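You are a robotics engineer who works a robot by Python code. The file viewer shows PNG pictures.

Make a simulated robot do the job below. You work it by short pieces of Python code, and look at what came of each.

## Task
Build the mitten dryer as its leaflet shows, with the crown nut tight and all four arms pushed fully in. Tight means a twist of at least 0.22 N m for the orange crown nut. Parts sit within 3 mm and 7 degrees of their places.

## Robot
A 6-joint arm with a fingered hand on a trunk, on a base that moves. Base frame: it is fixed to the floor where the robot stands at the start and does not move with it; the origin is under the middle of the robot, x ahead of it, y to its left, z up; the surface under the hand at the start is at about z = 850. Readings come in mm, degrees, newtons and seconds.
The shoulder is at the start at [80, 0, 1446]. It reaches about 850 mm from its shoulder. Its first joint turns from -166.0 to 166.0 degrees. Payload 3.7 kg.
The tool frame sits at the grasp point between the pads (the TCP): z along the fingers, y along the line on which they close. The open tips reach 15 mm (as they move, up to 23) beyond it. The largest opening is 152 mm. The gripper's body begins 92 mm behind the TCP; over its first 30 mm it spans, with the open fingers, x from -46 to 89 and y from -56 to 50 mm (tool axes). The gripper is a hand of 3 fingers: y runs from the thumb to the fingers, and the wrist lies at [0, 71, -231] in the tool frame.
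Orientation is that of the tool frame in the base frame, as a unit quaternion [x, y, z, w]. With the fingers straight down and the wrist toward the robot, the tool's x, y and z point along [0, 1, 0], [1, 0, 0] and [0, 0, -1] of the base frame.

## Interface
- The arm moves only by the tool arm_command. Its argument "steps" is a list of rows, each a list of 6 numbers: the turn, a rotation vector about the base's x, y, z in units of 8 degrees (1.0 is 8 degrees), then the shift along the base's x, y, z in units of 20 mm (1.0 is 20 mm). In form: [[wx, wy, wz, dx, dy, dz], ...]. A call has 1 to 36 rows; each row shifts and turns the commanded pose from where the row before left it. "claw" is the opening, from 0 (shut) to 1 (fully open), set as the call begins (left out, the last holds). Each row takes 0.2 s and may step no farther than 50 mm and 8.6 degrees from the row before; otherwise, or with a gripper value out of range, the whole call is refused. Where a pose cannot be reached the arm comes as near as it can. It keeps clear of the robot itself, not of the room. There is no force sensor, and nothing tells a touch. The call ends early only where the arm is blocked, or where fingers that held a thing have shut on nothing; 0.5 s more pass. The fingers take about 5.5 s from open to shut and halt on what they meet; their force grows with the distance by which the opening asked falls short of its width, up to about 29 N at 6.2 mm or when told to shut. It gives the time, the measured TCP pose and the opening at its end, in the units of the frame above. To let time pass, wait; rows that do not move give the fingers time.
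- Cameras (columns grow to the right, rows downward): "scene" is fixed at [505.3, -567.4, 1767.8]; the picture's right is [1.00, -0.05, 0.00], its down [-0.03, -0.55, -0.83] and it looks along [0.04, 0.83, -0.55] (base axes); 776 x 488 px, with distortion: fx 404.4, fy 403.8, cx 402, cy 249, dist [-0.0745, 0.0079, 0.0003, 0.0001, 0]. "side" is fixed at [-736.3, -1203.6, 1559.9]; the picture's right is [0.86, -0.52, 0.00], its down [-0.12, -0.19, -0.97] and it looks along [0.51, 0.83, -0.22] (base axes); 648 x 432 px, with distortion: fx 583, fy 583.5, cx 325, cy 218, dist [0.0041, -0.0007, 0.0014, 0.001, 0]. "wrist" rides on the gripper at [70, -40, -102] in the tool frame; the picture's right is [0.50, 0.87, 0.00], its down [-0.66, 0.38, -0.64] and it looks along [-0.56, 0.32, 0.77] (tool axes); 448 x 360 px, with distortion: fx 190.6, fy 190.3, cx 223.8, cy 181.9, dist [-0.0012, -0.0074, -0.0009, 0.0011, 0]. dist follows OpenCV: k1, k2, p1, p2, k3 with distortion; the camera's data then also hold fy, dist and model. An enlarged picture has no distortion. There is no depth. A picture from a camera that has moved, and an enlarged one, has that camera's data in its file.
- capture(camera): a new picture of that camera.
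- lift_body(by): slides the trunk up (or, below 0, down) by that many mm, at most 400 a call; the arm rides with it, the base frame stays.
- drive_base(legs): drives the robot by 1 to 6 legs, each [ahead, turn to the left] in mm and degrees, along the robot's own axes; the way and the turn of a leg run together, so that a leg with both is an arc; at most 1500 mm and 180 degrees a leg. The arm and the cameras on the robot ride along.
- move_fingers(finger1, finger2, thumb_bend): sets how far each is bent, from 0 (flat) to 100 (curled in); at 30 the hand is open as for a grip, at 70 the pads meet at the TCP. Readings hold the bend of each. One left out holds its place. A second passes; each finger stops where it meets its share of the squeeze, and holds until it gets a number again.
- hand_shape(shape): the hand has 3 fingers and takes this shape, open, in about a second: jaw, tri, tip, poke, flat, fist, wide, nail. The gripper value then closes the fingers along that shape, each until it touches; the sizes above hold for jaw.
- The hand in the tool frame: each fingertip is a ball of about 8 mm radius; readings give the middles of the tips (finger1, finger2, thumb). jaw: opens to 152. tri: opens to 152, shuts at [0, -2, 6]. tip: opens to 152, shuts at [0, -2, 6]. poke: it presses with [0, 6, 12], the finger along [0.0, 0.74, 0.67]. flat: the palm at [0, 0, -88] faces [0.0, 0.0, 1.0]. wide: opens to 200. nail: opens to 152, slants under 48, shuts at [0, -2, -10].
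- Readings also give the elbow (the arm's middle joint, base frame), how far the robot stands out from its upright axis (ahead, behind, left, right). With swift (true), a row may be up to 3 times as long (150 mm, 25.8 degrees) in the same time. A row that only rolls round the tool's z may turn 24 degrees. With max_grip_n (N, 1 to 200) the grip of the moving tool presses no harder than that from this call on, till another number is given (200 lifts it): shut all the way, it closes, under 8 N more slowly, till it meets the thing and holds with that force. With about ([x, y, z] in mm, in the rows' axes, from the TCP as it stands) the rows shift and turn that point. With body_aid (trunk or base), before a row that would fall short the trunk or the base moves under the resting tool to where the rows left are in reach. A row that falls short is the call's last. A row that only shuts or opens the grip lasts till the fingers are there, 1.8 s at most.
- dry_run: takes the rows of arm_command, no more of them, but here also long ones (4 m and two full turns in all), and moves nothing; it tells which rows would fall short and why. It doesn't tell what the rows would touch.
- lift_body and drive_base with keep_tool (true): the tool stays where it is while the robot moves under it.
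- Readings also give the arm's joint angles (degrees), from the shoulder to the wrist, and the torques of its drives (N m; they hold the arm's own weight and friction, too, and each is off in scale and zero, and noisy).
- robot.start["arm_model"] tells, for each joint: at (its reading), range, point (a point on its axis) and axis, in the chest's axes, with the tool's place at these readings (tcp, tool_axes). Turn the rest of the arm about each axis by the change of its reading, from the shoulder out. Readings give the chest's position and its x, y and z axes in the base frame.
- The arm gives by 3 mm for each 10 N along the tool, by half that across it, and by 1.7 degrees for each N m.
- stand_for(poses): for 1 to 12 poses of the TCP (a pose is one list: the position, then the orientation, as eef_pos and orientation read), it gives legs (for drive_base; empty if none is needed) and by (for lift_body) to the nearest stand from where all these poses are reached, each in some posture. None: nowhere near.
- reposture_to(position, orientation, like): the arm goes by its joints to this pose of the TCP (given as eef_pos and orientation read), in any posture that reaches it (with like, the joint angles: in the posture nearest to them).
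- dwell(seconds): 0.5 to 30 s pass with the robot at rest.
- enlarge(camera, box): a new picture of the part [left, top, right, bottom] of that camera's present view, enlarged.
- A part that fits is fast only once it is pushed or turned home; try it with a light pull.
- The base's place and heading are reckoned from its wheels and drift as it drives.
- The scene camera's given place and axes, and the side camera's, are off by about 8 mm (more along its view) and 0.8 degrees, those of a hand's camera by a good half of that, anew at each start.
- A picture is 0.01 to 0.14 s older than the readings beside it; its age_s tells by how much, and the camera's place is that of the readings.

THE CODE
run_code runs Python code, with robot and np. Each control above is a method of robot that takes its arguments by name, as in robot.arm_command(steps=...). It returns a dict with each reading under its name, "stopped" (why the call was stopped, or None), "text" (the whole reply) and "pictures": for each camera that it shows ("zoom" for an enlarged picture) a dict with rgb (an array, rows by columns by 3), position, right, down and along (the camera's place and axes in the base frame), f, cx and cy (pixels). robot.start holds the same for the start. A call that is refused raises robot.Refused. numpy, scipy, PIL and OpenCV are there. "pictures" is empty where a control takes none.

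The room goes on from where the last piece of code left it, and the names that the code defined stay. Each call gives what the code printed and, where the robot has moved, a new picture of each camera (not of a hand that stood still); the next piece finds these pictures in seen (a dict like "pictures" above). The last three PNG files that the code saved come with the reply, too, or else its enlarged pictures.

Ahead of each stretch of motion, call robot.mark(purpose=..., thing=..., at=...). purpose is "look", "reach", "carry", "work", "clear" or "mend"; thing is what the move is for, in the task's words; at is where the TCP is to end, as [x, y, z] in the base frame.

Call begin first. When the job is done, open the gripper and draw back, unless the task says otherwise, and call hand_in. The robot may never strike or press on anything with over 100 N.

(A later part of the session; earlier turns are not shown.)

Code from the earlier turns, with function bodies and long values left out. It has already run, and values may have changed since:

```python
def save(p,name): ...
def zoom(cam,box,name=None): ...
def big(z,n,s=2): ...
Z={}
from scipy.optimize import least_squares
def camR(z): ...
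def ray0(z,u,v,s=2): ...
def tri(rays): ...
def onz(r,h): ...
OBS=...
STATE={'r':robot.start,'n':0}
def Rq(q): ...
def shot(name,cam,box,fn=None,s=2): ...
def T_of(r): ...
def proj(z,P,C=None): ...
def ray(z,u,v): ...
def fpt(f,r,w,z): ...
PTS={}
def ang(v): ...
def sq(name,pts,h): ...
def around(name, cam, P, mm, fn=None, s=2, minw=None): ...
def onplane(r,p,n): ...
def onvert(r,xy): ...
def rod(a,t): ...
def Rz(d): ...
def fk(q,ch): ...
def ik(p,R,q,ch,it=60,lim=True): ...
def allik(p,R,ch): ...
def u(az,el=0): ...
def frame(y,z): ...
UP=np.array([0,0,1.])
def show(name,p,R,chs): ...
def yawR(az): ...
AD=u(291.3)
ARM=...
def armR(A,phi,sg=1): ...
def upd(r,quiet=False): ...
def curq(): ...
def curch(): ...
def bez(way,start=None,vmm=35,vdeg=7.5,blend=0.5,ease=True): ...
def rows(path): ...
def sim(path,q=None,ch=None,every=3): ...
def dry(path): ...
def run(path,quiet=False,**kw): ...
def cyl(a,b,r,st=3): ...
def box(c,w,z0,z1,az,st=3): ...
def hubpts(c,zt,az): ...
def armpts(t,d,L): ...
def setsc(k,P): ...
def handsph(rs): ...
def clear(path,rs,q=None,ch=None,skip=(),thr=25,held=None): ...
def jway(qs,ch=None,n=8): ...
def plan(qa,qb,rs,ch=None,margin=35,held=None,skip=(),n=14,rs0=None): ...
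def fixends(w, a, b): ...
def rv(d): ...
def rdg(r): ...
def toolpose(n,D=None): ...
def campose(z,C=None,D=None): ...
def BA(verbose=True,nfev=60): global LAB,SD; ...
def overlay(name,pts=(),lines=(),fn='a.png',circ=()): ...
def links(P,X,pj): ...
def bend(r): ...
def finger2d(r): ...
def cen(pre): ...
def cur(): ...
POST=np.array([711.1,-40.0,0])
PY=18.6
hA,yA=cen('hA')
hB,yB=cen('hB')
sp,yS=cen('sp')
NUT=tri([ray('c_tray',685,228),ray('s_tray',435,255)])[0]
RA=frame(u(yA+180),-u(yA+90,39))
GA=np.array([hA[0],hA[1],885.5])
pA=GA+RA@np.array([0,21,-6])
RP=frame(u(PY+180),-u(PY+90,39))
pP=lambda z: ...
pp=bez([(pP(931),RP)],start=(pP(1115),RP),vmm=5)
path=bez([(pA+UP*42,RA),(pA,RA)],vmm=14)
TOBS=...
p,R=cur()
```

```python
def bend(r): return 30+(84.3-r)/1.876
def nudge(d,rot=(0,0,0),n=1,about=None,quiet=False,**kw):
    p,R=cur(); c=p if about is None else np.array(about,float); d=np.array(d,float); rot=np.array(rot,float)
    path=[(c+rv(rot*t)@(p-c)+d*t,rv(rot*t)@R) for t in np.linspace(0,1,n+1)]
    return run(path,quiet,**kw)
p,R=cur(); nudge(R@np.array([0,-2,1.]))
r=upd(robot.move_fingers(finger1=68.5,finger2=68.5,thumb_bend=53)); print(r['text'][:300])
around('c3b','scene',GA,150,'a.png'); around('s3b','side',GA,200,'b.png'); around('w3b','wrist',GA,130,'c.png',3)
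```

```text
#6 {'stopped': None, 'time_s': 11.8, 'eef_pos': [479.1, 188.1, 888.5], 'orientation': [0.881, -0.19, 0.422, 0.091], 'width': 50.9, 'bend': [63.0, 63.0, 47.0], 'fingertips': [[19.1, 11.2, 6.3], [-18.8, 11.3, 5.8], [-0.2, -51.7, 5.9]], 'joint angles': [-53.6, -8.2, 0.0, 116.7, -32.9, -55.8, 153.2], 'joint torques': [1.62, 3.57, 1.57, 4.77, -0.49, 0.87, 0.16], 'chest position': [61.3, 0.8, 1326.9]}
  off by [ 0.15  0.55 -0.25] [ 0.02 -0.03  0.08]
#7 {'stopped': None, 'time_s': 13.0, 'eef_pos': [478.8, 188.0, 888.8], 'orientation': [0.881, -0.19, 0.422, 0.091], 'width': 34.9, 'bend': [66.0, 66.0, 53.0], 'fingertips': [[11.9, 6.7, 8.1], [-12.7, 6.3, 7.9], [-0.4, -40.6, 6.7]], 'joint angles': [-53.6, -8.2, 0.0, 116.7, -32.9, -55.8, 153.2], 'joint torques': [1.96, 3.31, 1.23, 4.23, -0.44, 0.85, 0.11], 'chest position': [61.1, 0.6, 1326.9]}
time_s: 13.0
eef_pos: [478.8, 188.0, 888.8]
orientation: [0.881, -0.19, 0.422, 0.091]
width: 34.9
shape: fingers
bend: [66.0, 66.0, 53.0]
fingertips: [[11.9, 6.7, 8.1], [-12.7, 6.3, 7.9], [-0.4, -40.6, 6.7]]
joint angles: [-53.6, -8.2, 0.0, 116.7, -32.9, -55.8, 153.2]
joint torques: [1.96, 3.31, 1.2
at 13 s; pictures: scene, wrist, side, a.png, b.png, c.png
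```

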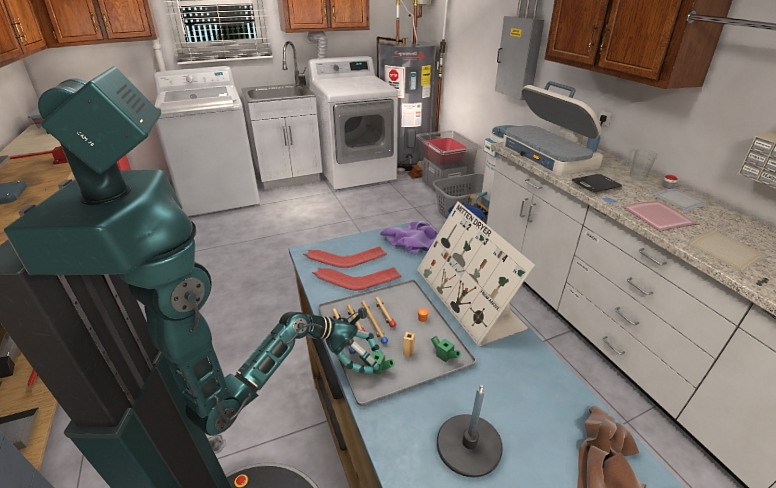

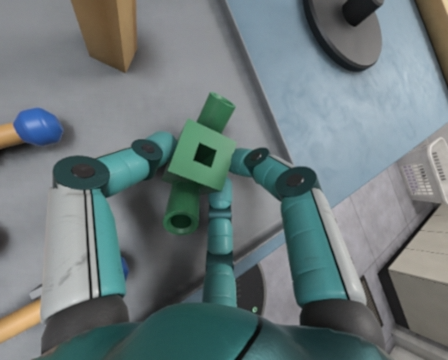

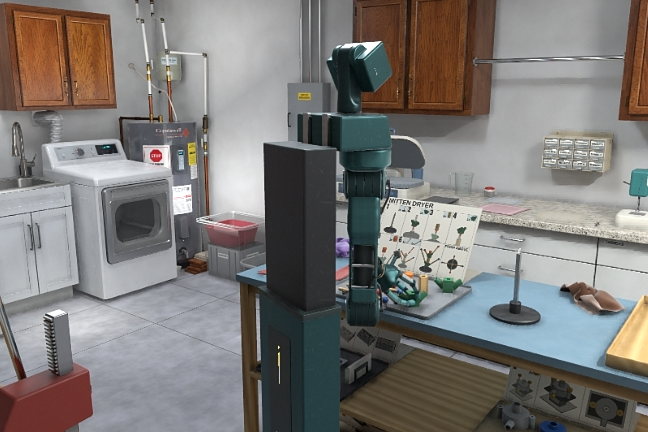

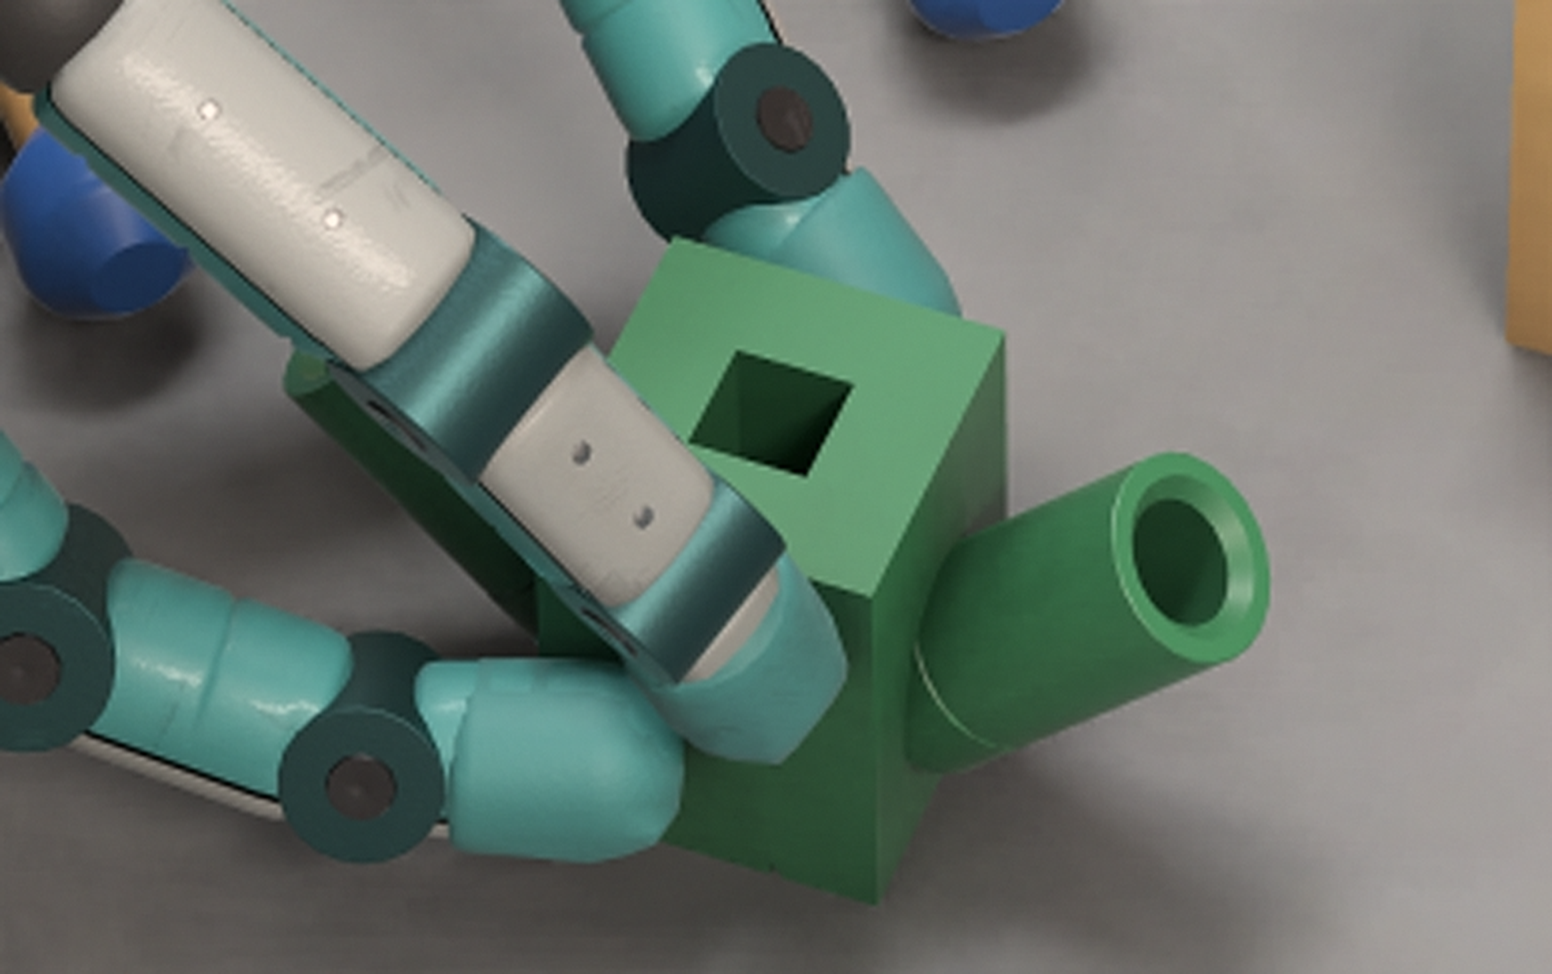

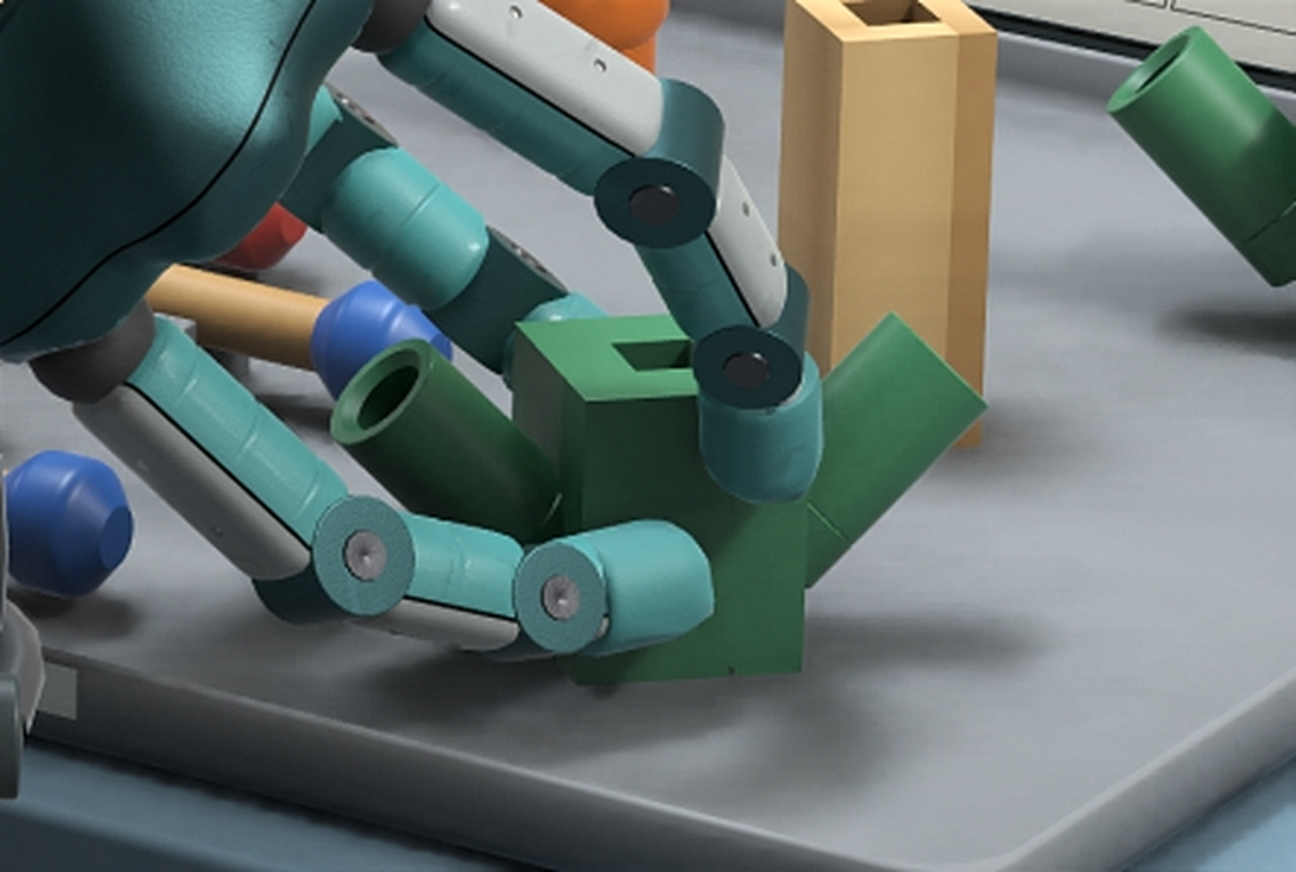

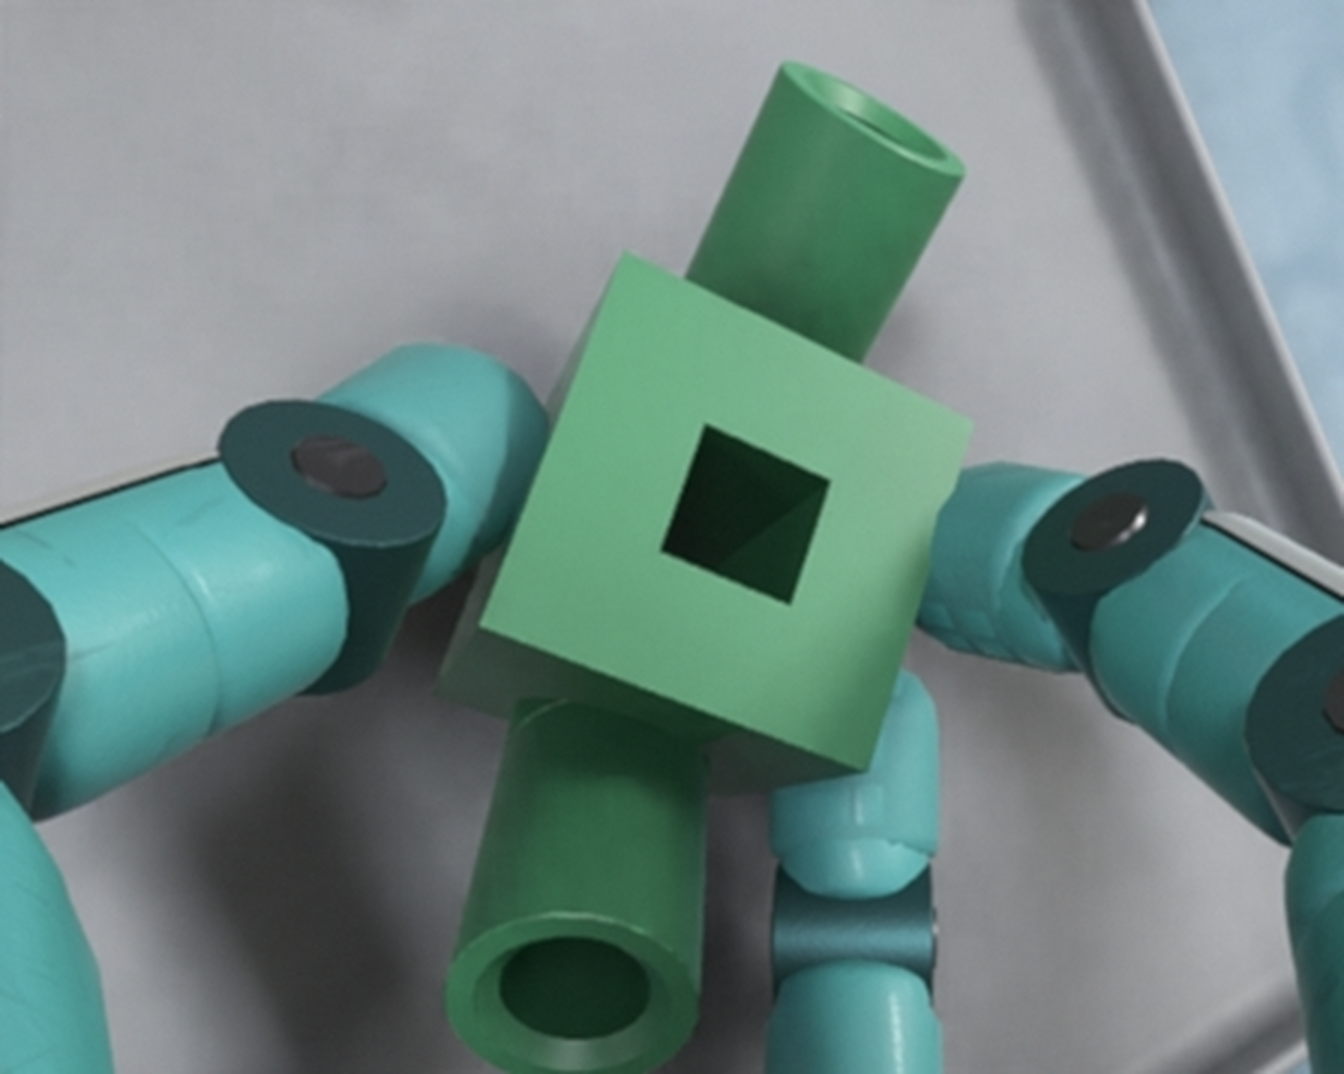

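```python
def corner(i,w,z=0):  # part frame: origin at the top middle; 1..4
    s=[(1,-1),(-1,-1),(-1,1),(1,1)][i-1]; return np.array([s[0]*w/2,s[1]*w/2,z])
def fitpose(obs,p0,R0,verbose=True,upright=False):
    def res(x):
        R=rv(x[3:])@R0; out=[]
        for m,a,u_,v in obs:
            P=p0+x[:3]+R@m; z=Z[a]; o,Rc=campose(z); sc=z['f']*z['s']/((P-o)@Rc[:,2]); out.append((proj(z,P)-[u_,v])/np.hypot(1.2,.08*sc))
        if upright: out.append(R[:2,2]*1e4)
        return np.concatenate(out)
    s=least_squares(res,np.zeros(6)); p=p0+s.x[:3]; R=rv(s.x[3:])@R0
    if verbose: print('pose',p,'yaw %.2f'%ang(R[:,0]),'axis tilt',np.degrees(R[:2,2]),'rms %.2f'%np.sqrt(np.mean(s.fun**2)),'sd',np.sqrt(np.diag(np.linalg.pinv(s.jac.T@s.jac))))
    return p,R
def ob(a,w,d,z=0): return [(corner(i,w,z),a,*p) for i,p in d.items()]
ow=ob('w3b',36,{1:(480,625),2:(624,252),3:(975,424),4:(867,771)})+ob('w3b',12.5,{1:(661,550),2:(706,423),3:(831,482),4:(791,606)})
of=ob('c3b',36,{1:(674,236),2:(1004,333),3:(871,598)})+ob('c3b',36,{3:(879,906)},-45.8)+ob('s3b',36,{1:(516,323),4:(584,402)})+ob('s3b',36,{4:(578,685),3:(802,672)},-45.8)
p,R=cur()
for o in(ow,of,ow+of):
    ph,Rh=fitpose(o,hA,Rz(yA+90)); print('   in tool',R.T@(ph-Rh[:,2]*14.2-p))
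```

```text
pose [491.5  200.99 899.22] yaw 157.45 axis tilt [0.21 0.25] rms 0.58 sd [0.1  0.12 0.37 0.65 0.61 0.18]
   in tool [  0.64 -17.25   6.96]
pose [491.86 200.6  899.77] yaw 157.46 axis tilt [-0.22 -0.18] rms 0.68 sd [0.08 0.14 0.12 0.21 0.19 0.2 ]
   in tool [  1.4  -17.18   7.04]
pose [491.62 200.98 899.39] yaw 157.54 axis tilt [-0.34  0.08] rms 1.38 sd [0.04 0.04 0.07 0.18 0.14 0.11]
   in tool [  0.91 -17.39   7.02]
at 13 s; pictures: none, as the robot has not moved
```

```python
robot.mark(purpose='carry',thing='lower green hub',at=pP(931).round(1).tolist())
r=nudge([0,0,25],n=3)
p,R=cur(); Gn=p+R@np.array([0,-20,7])
around('c4','scene',Gn,150,'a.png'); around('s4','side',Gn,200,'b.png'); around('w4','wrist',Gn,130,'c.png',3)
```

```text
#8 {'stopped': None, 'time_s': 14.0, 'eef_pos': [481.7, 190.4, 913.6], 'orientation': [0.881, -0.19, 0.422, 0.091], 'width': 34.6, 'bend': [67.0, 67.0, 52.0], 'fingertips': [[11.2, 5.6, 7.1], [-11.0, 7.0, 6.7], [0.2, -41.5, 5.7]], 'joint angles': [-53.5, -6.9, 0.0, 121.0, -30.9, -60.5, 149.7], 'joint torques': [2.37, 4.38, 1.56, 4.6, -0.51, 1.02, 0.08], 'chest position': [61.3, 0.7, 1326.9]}
  off by [ 2.13  1.92 -0.32] [ 0.05  0.04 -0.  ]
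at 14 s; pictures: scene, wrist, side, a.png, b.png, c.png
```

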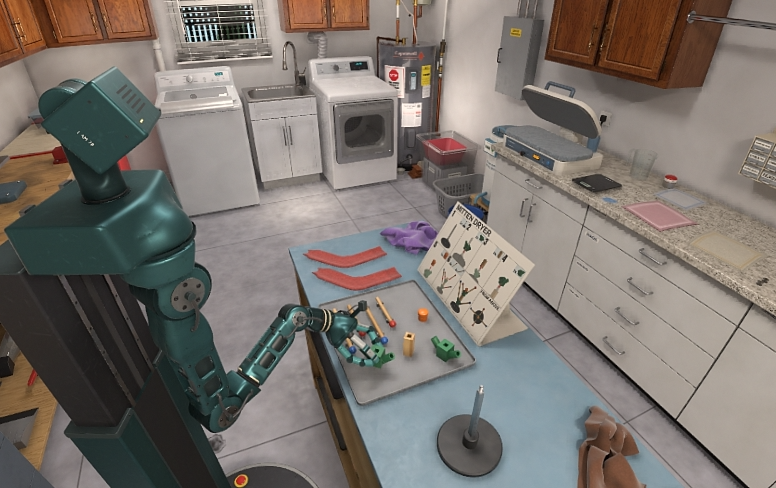

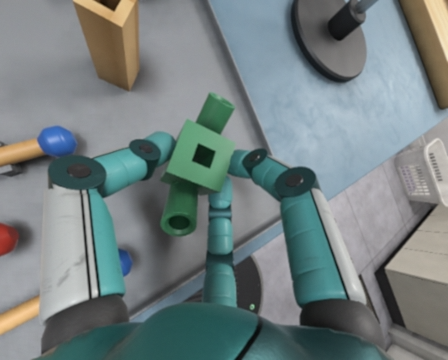

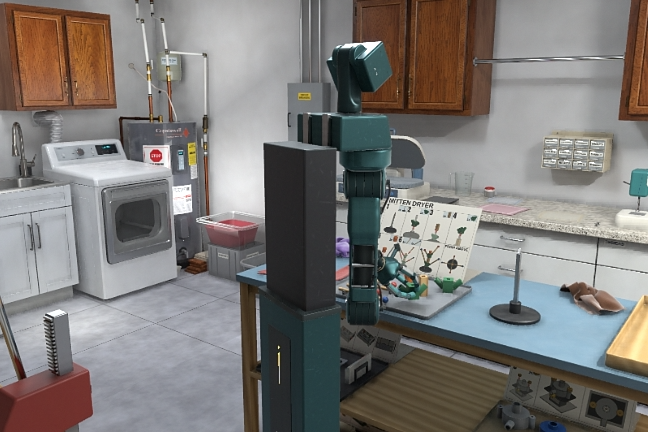

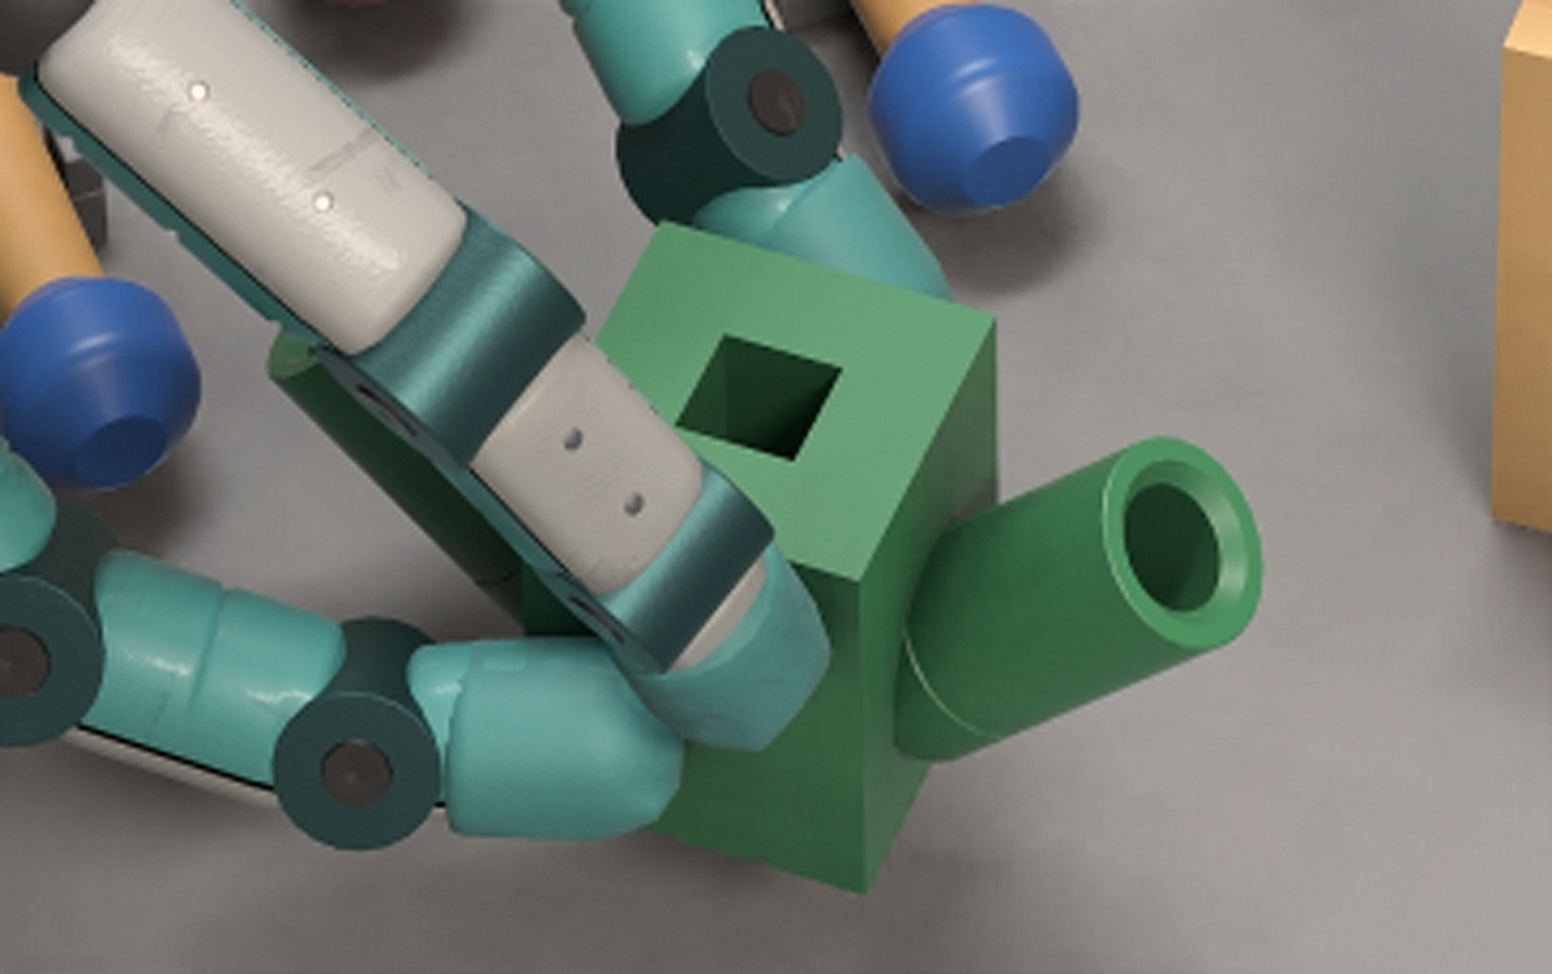

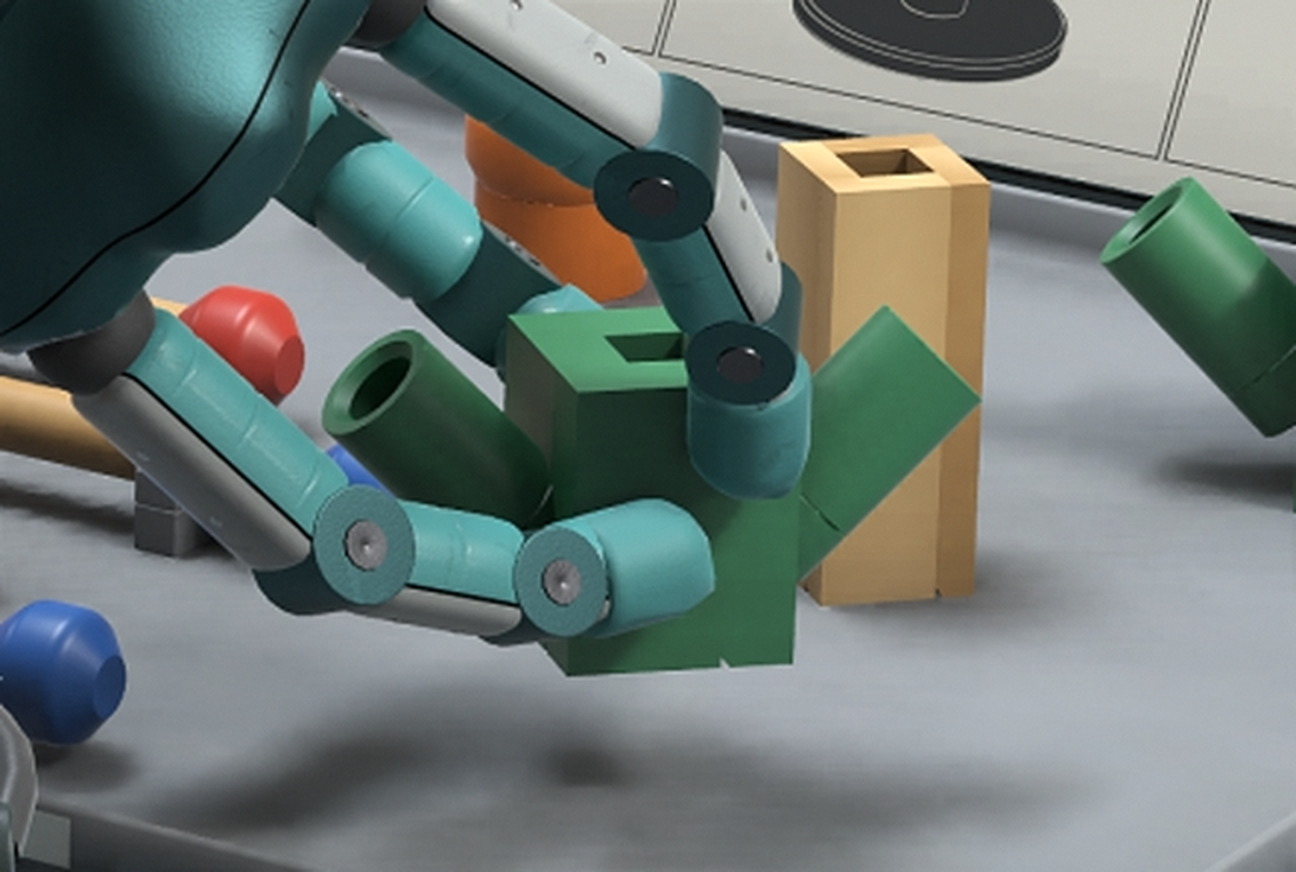

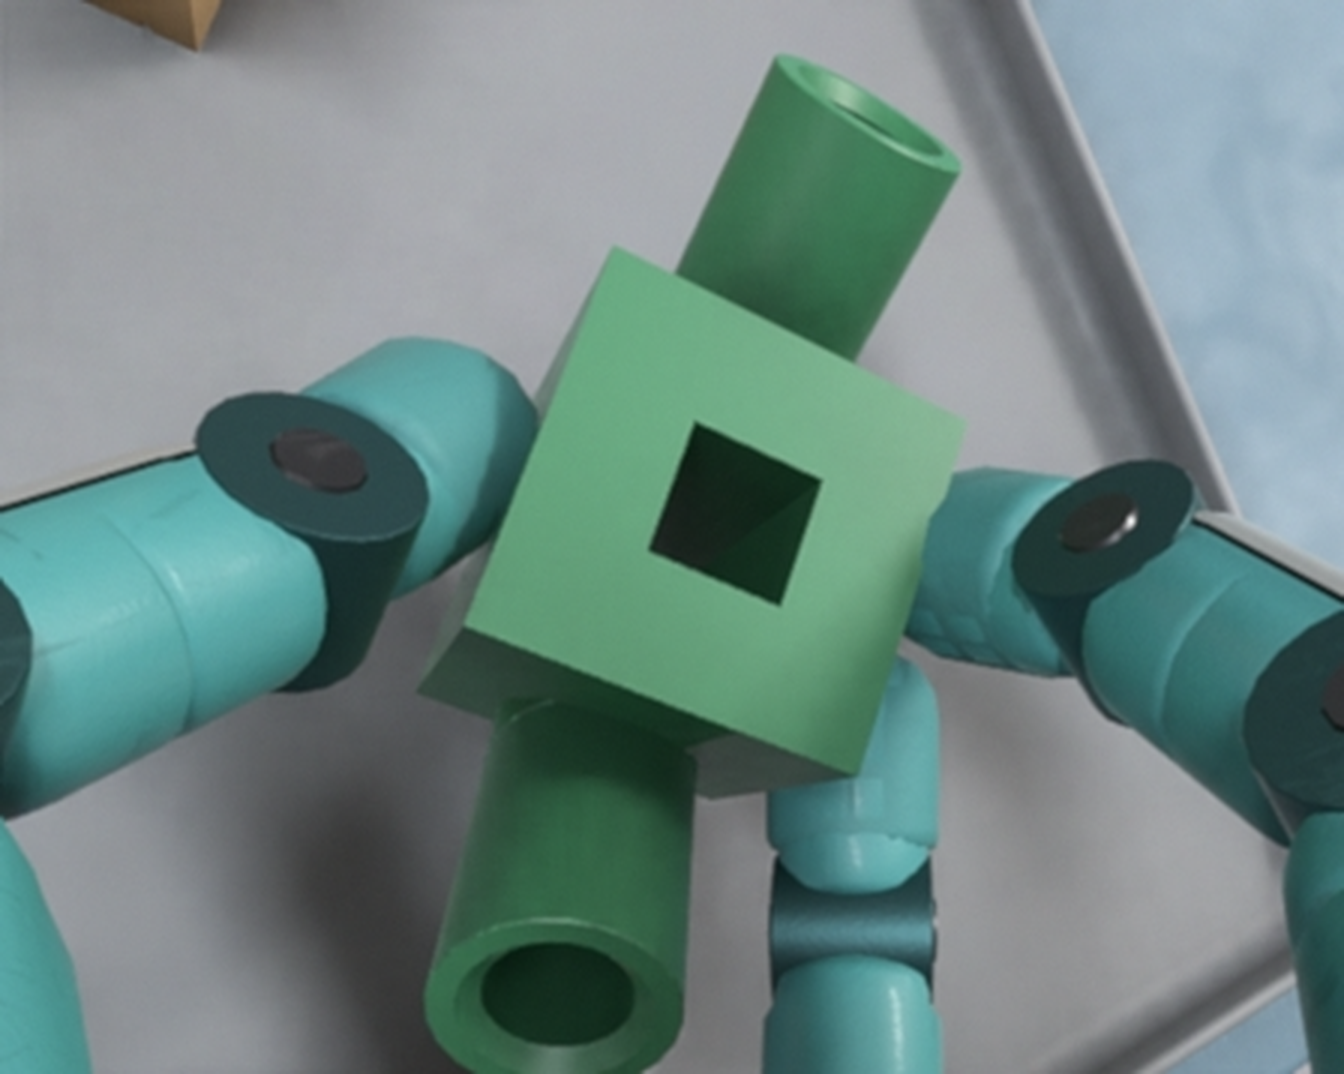

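```python
ow=ob('w4',36,{1:(466,625),2:(614,245),3:(967,423),4:(854,776)})+ob('w4',12.5,{1:(649,549),2:(695,420),3:(822,481),4:(781,607)})+ob('w4',36,{1:(416,690)},-45.8)
of=ob('c4',36,{1:(661,220),2:(995,317),3:(858,583)})+ob('c4',36,{3:(865,895)},-45.8)+ob('s4',36,{1:(508,315),4:(576,393)})+ob('s4',36,{4:(568,676),3:(793,663)},-45.8)
p,R=cur()
for o in(ow,of,ow+of):
    ph,Rh=fitpose(o,hA+UP*25,Rz(yA+90)); print('   in tool',R.T@(ph-Rh[:,2]*14.2-p))
HELD=(R.T@(ph-p),R.T@Rh)
def toolfor(P,Rp,H=None):
    H=H or HELD; R=Rp@H[1].T; return np.array(P,float)-R@H[0],R
def heldpose(H=None):
    H=H or HELD; p,R=cur(); return p+R@H[0],R@H[1]
hp=hubpts([0,0],0,0)[::25]@HELD[1].T+HELD[0]
tp,tR=toolfor(POST+UP*1129,Rz(PY+90))
path=bez([(p+np.array([15,-25,130]),rv([0,0,-8])@R),(tp+UP*45+np.array([-35,35,0]),tR),(tp+UP*30,tR,.4),(tp,tR)],vmm=32); sim(path); clear(path,(13,13,42),held=hp,skip=('hubA',),thr=40)
```

```text
pose [493.11 203.79 924.04] yaw 157.21 axis tilt [-0.54 -0.48] rms 0.70 sd [0.08 0.09 0.27 0.2  0.23 0.16]
   in tool [  0.28 -18.08   6.31]
pose [492.57 202.68 924.78] yaw 157.21 axis tilt [-0.24 -0.6 ] rms 0.44 sd [0.08 0.14 0.12 0.21 0.19 0.2 ]
   in tool [  0.79 -16.84   5.76]
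pose [493.03 203.71 924.04] yaw 157.03 axis tilt [-0.16 -0.31] rms 1.69 sd [0.04 0.04 0.07 0.14 0.12 0.1 ]
   in tool [  0.22 -17.89   6.22]
0 [481. 190. 914.] [-53.  -7. 121. -31. -60. 150.] e0.0 dq0 elb [137.  -4. 984.] wr [ 288.  199. 1058.]
3 [488. 177. 976.] [-52.  -1. 130. -30. -74. 144.] e0.0 dq6 elb [157.  22. 985.] wr [ 297.  200. 1121.]
6 [ 520.  140. 1050.] [-45.  11. 135. -31. -90. 137.] e0.0 dq4 elb [210.  70. 998.] wr [ 335.  195. 1195.]
9 [ 571.   85. 1099.] [-34.  23. 129. -33. -97. 134.] e0.0 dq4 elb [ 279.   96. 1027.] wr [ 404.  181. 1244.]
12 [ 627.   27. 1138.] [-25.  35. 117. -36. -97. 136.] e0.0 dq5 elb [ 347.   95. 1069.] wr [ 486.  159. 1283.]
15 [ 687.  -35. 1150.] [-15.  43. 101. -35. -90. 140.] e0.0 dq4 elb [ 392.   69. 1103.] wr [ 566.  116. 1295.]
17 [ 693.  -41. 1119.] [-14.  40.  99. -34. -86. 142.] e0.0 dq1 elb [ 381.   62. 1089.] wr [ 572.  110. 1264.]
clear: {'post': (8.1, 'held', 17), 'table': (25.1, 'held', 0)}
at 14 s; pictures: none, as the robot has not moved
```

```python
setsc('hubA',None)
r=run(path)
ph,Rh=heldpose()
around('c5','scene',ph-UP*35,150,'a.png'); around('s5','side',ph-UP*40,190,'b.png'); around('w5','wrist',ph-UP*14,100,'c.png',3)
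```

```text
#9 {'stopped': None, 'time_s': 17.8, 'eef_pos': [693.0, -41.7, 1116.0], 'orientation': [0.727, -0.534, 0.346, 0.258], 'width': 34.4, 'bend': [68.0, 67.0, 52.0], 'fingertips': [[11.2, 5.6, 7.1], [-11.1, 6.3, 6.9], [0.2, -41.5, 5.7]], 'joint angles': [-14.1, 40.0, 0.0, 98.7, -34.1, -85.4, 142.3], 'joint torques': [1.78, 12.74, 1.22, 3.76, -0.43, 1.08, 0.13], 'chest position': [61.4, 0.9, 1326.9]}
  off by [ 0.57 -1.41 -2.81] [ 0.07 -0.05  0.01]
at 18 s; pictures: scene, wrist, side, a.png, b.png, c.png
```

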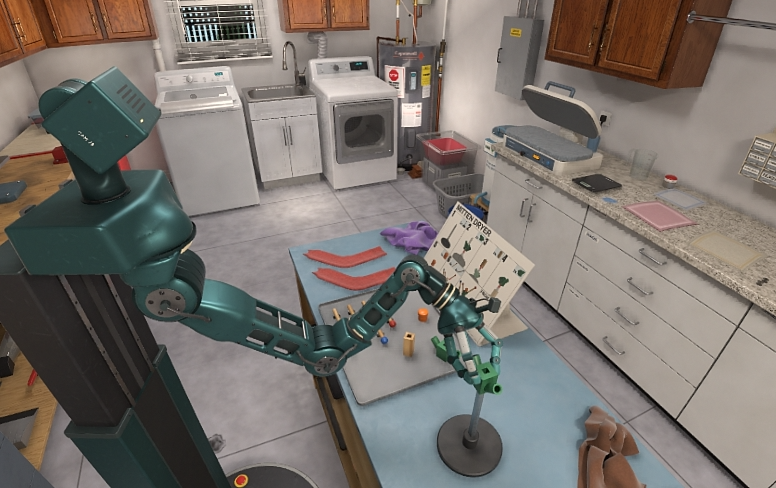

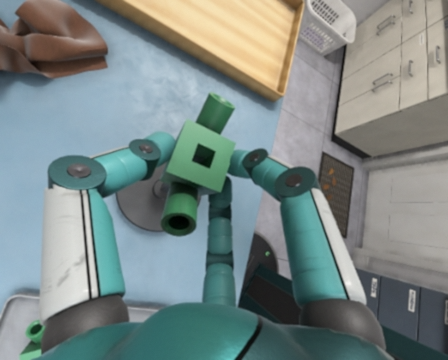

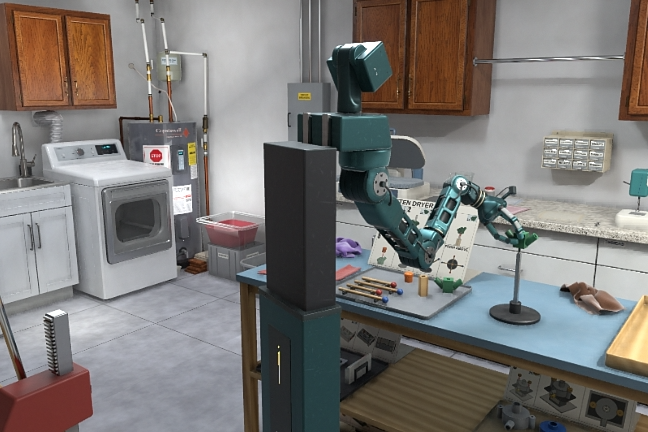

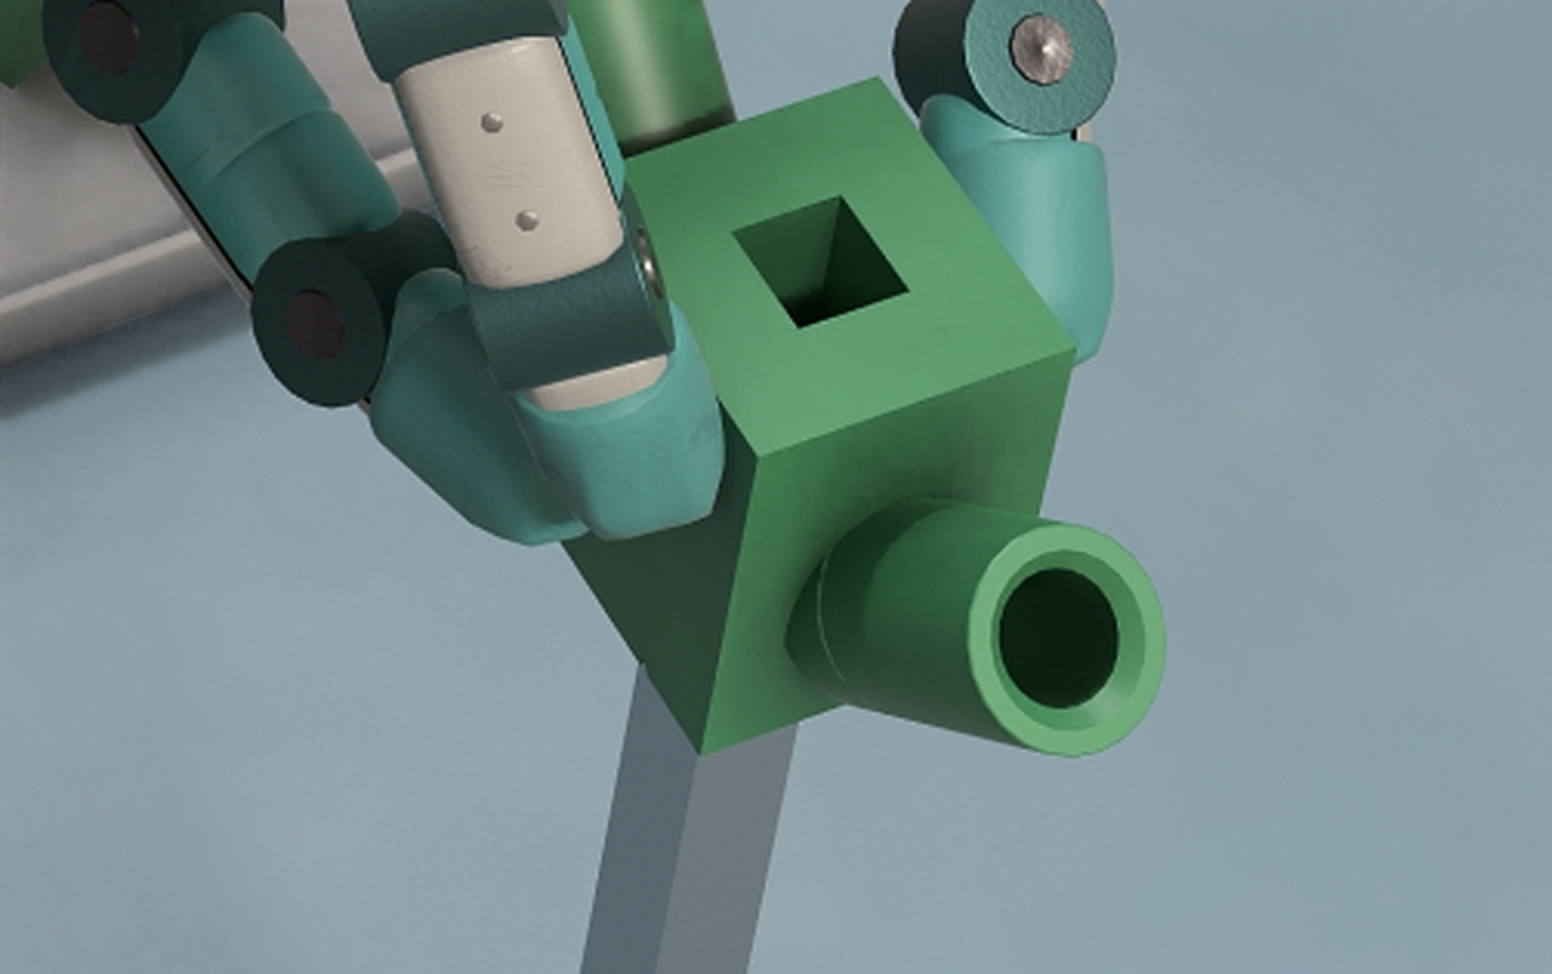

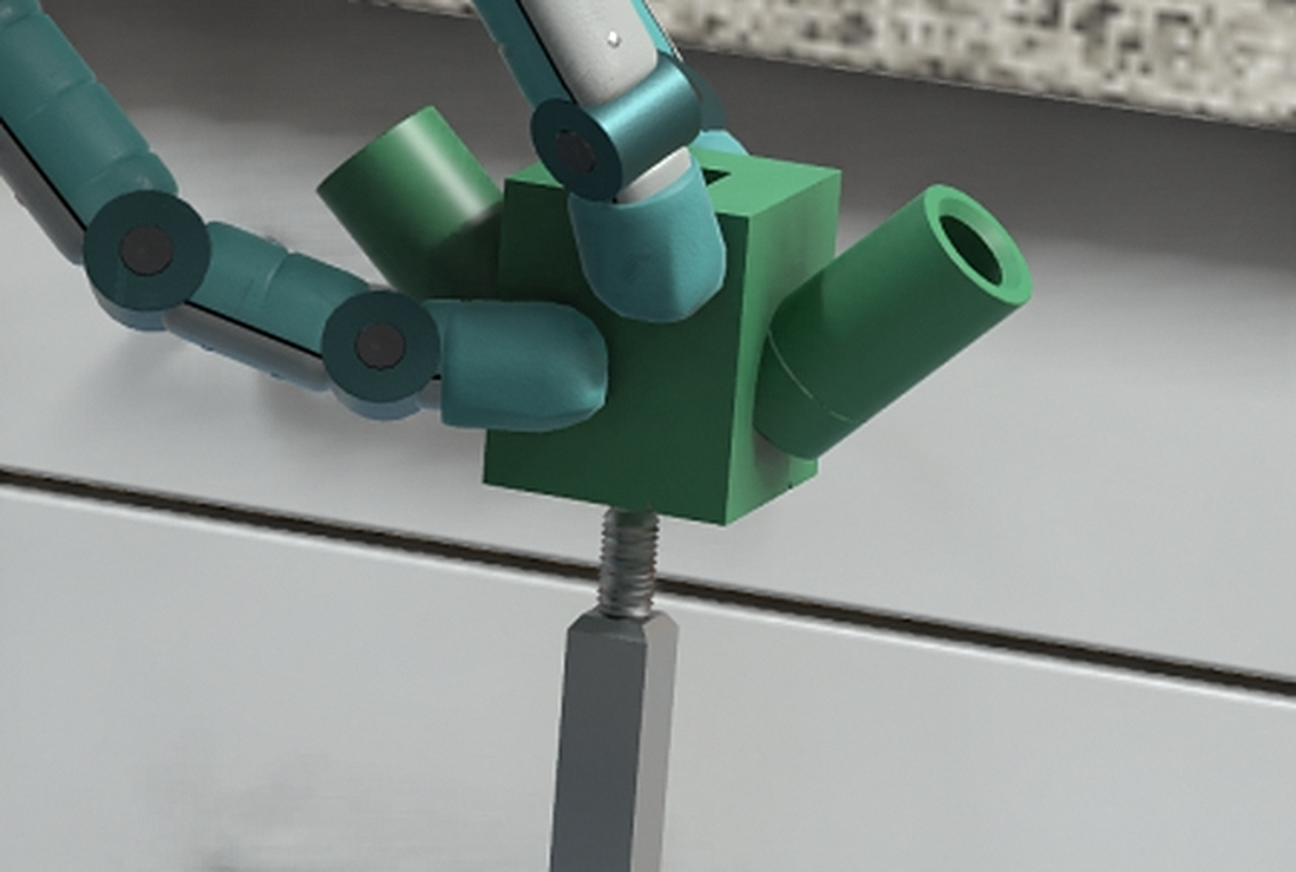

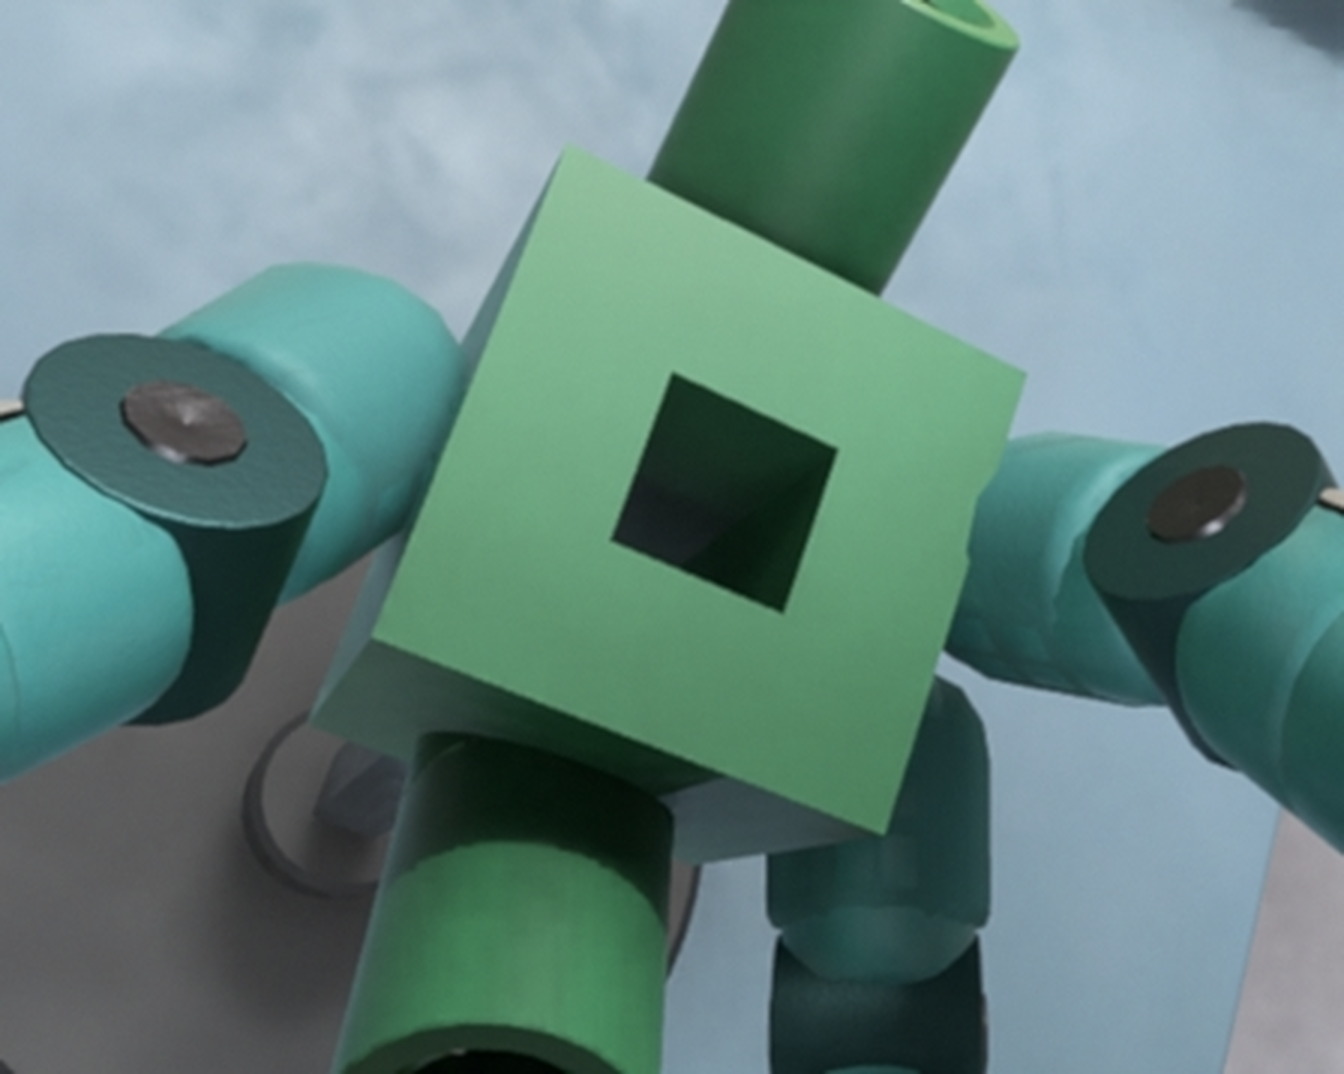

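```python
of=ob('c5',36,{1:(877,76),2:(1077,349),3:(759,458)})+ob('c5',12.5,{1:(841,196),2:(909,291),3:(799,329),4:(732,233)})+ob('c5',36,{3:(701,757)},-45.8)+ob('s5',36,{4:(505,180),3:(748,217),2:(841,170)})+ob('s5',36,{4:(483,482),3:(724,526),2:(817,472)},-45.8)
ph,Rh=fitpose(of,*heldpose()); print('bottom off',ph-Rh[:,2]*46-POST,'pred',heldpose()[0])
print('post now',[tri([ray('s5',*a),ray(*OBS[k][0])])[0]-PTS[k] for a,k in(((646,642),'pt'),((567,629),'pt2'),((679,625),'pt3'))])
ow=ob('w5',36,{1:(373,637),2:(566,143),3:(1027,374),4:(884,835)})+ob('w5',12.5,{1:(611,539),2:(673,372),3:(838,449),4:(784,614)})+ob('w5',36,{1:(310,723)},-45.8)
pw,Rw=fitpose(ow,*heldpose())
print('mouth',Rh.T@(tri([ray('c5',1067,638),ray('s5',977,245)])[0]-ph))
```

```text
pose [ 712.06  -42.09 1125.6 ] yaw 108.81 axis tilt [-0.2  -0.41] rms 0.71 sd [0.07 0.09 0.09 0.16 0.16 0.16]
bottom off [   1.12   -1.76 1079.6 ] pred [ 711.66  -41.41 1126.2 ]
post now [array([-0.1 , -0.02,  0.29]), array([-0.08, -0.06,  0.19]), array([-0.12, -0.2 ,  0.34])]
pose [ 711.78  -41.21 1126.58] yaw 108.86 axis tilt [-0.24  0.08] rms 0.50 sd [0.04 0.09 0.23 0.18 0.19 0.14]
mouth [-44.39  -0.28  -3.32]
at 18 s; pictures: none, as the robot has not moved
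```

```python
def go(way,quiet=False,vmm=12,vdeg=7.5,ease=True,**kw): return run(bez(way,vmm=vmm,vdeg=vdeg,ease=ease),quiet,**kw)
p,R=cur(); c=ph-UP*46; dR=rv([-.25,.2,-.2]); p1=c+dR@(p-c)+[-1.15,1.75,0]
r=run([(p,R),(p1-UP*2,dR@R),(p1-UP*9,dR@R),(p1-UP*16,dR@R)])
around('c6','scene',POST+UP*1075,150,'a.png'); around('s6','side',POST+UP*1070,190,'b.png');
```

```text
#10 {'stopped': None, 'time_s': 18.8, 'eef_pos': [691.5, -41.2, 1101.4], 'orientation': [0.728, -0.535, 0.343, 0.258], 'width': 34.4, 'bend': [68.0, 67.0, 52.0], 'fingertips': [[11.2, 5.6, 7.1], [-11.1, 6.3, 6.9], [0.2, -41.5, 5.7]], 'joint angles': [-14.4, 38.6, 0.0, 98.0, -34.6, -84.1, 143.7], 'joint torques': [2.25, 12.96, 1.74, 4.29, -0.51, 1.13, 0.11], 'chest position': [61.3, 0.6, 1326.9]}
  off by [-0.56 -0.98  1.7 ] [0.38 0.05 0.02]
at 19 s; pictures: scene, wrist, side, a.png, b.png
```

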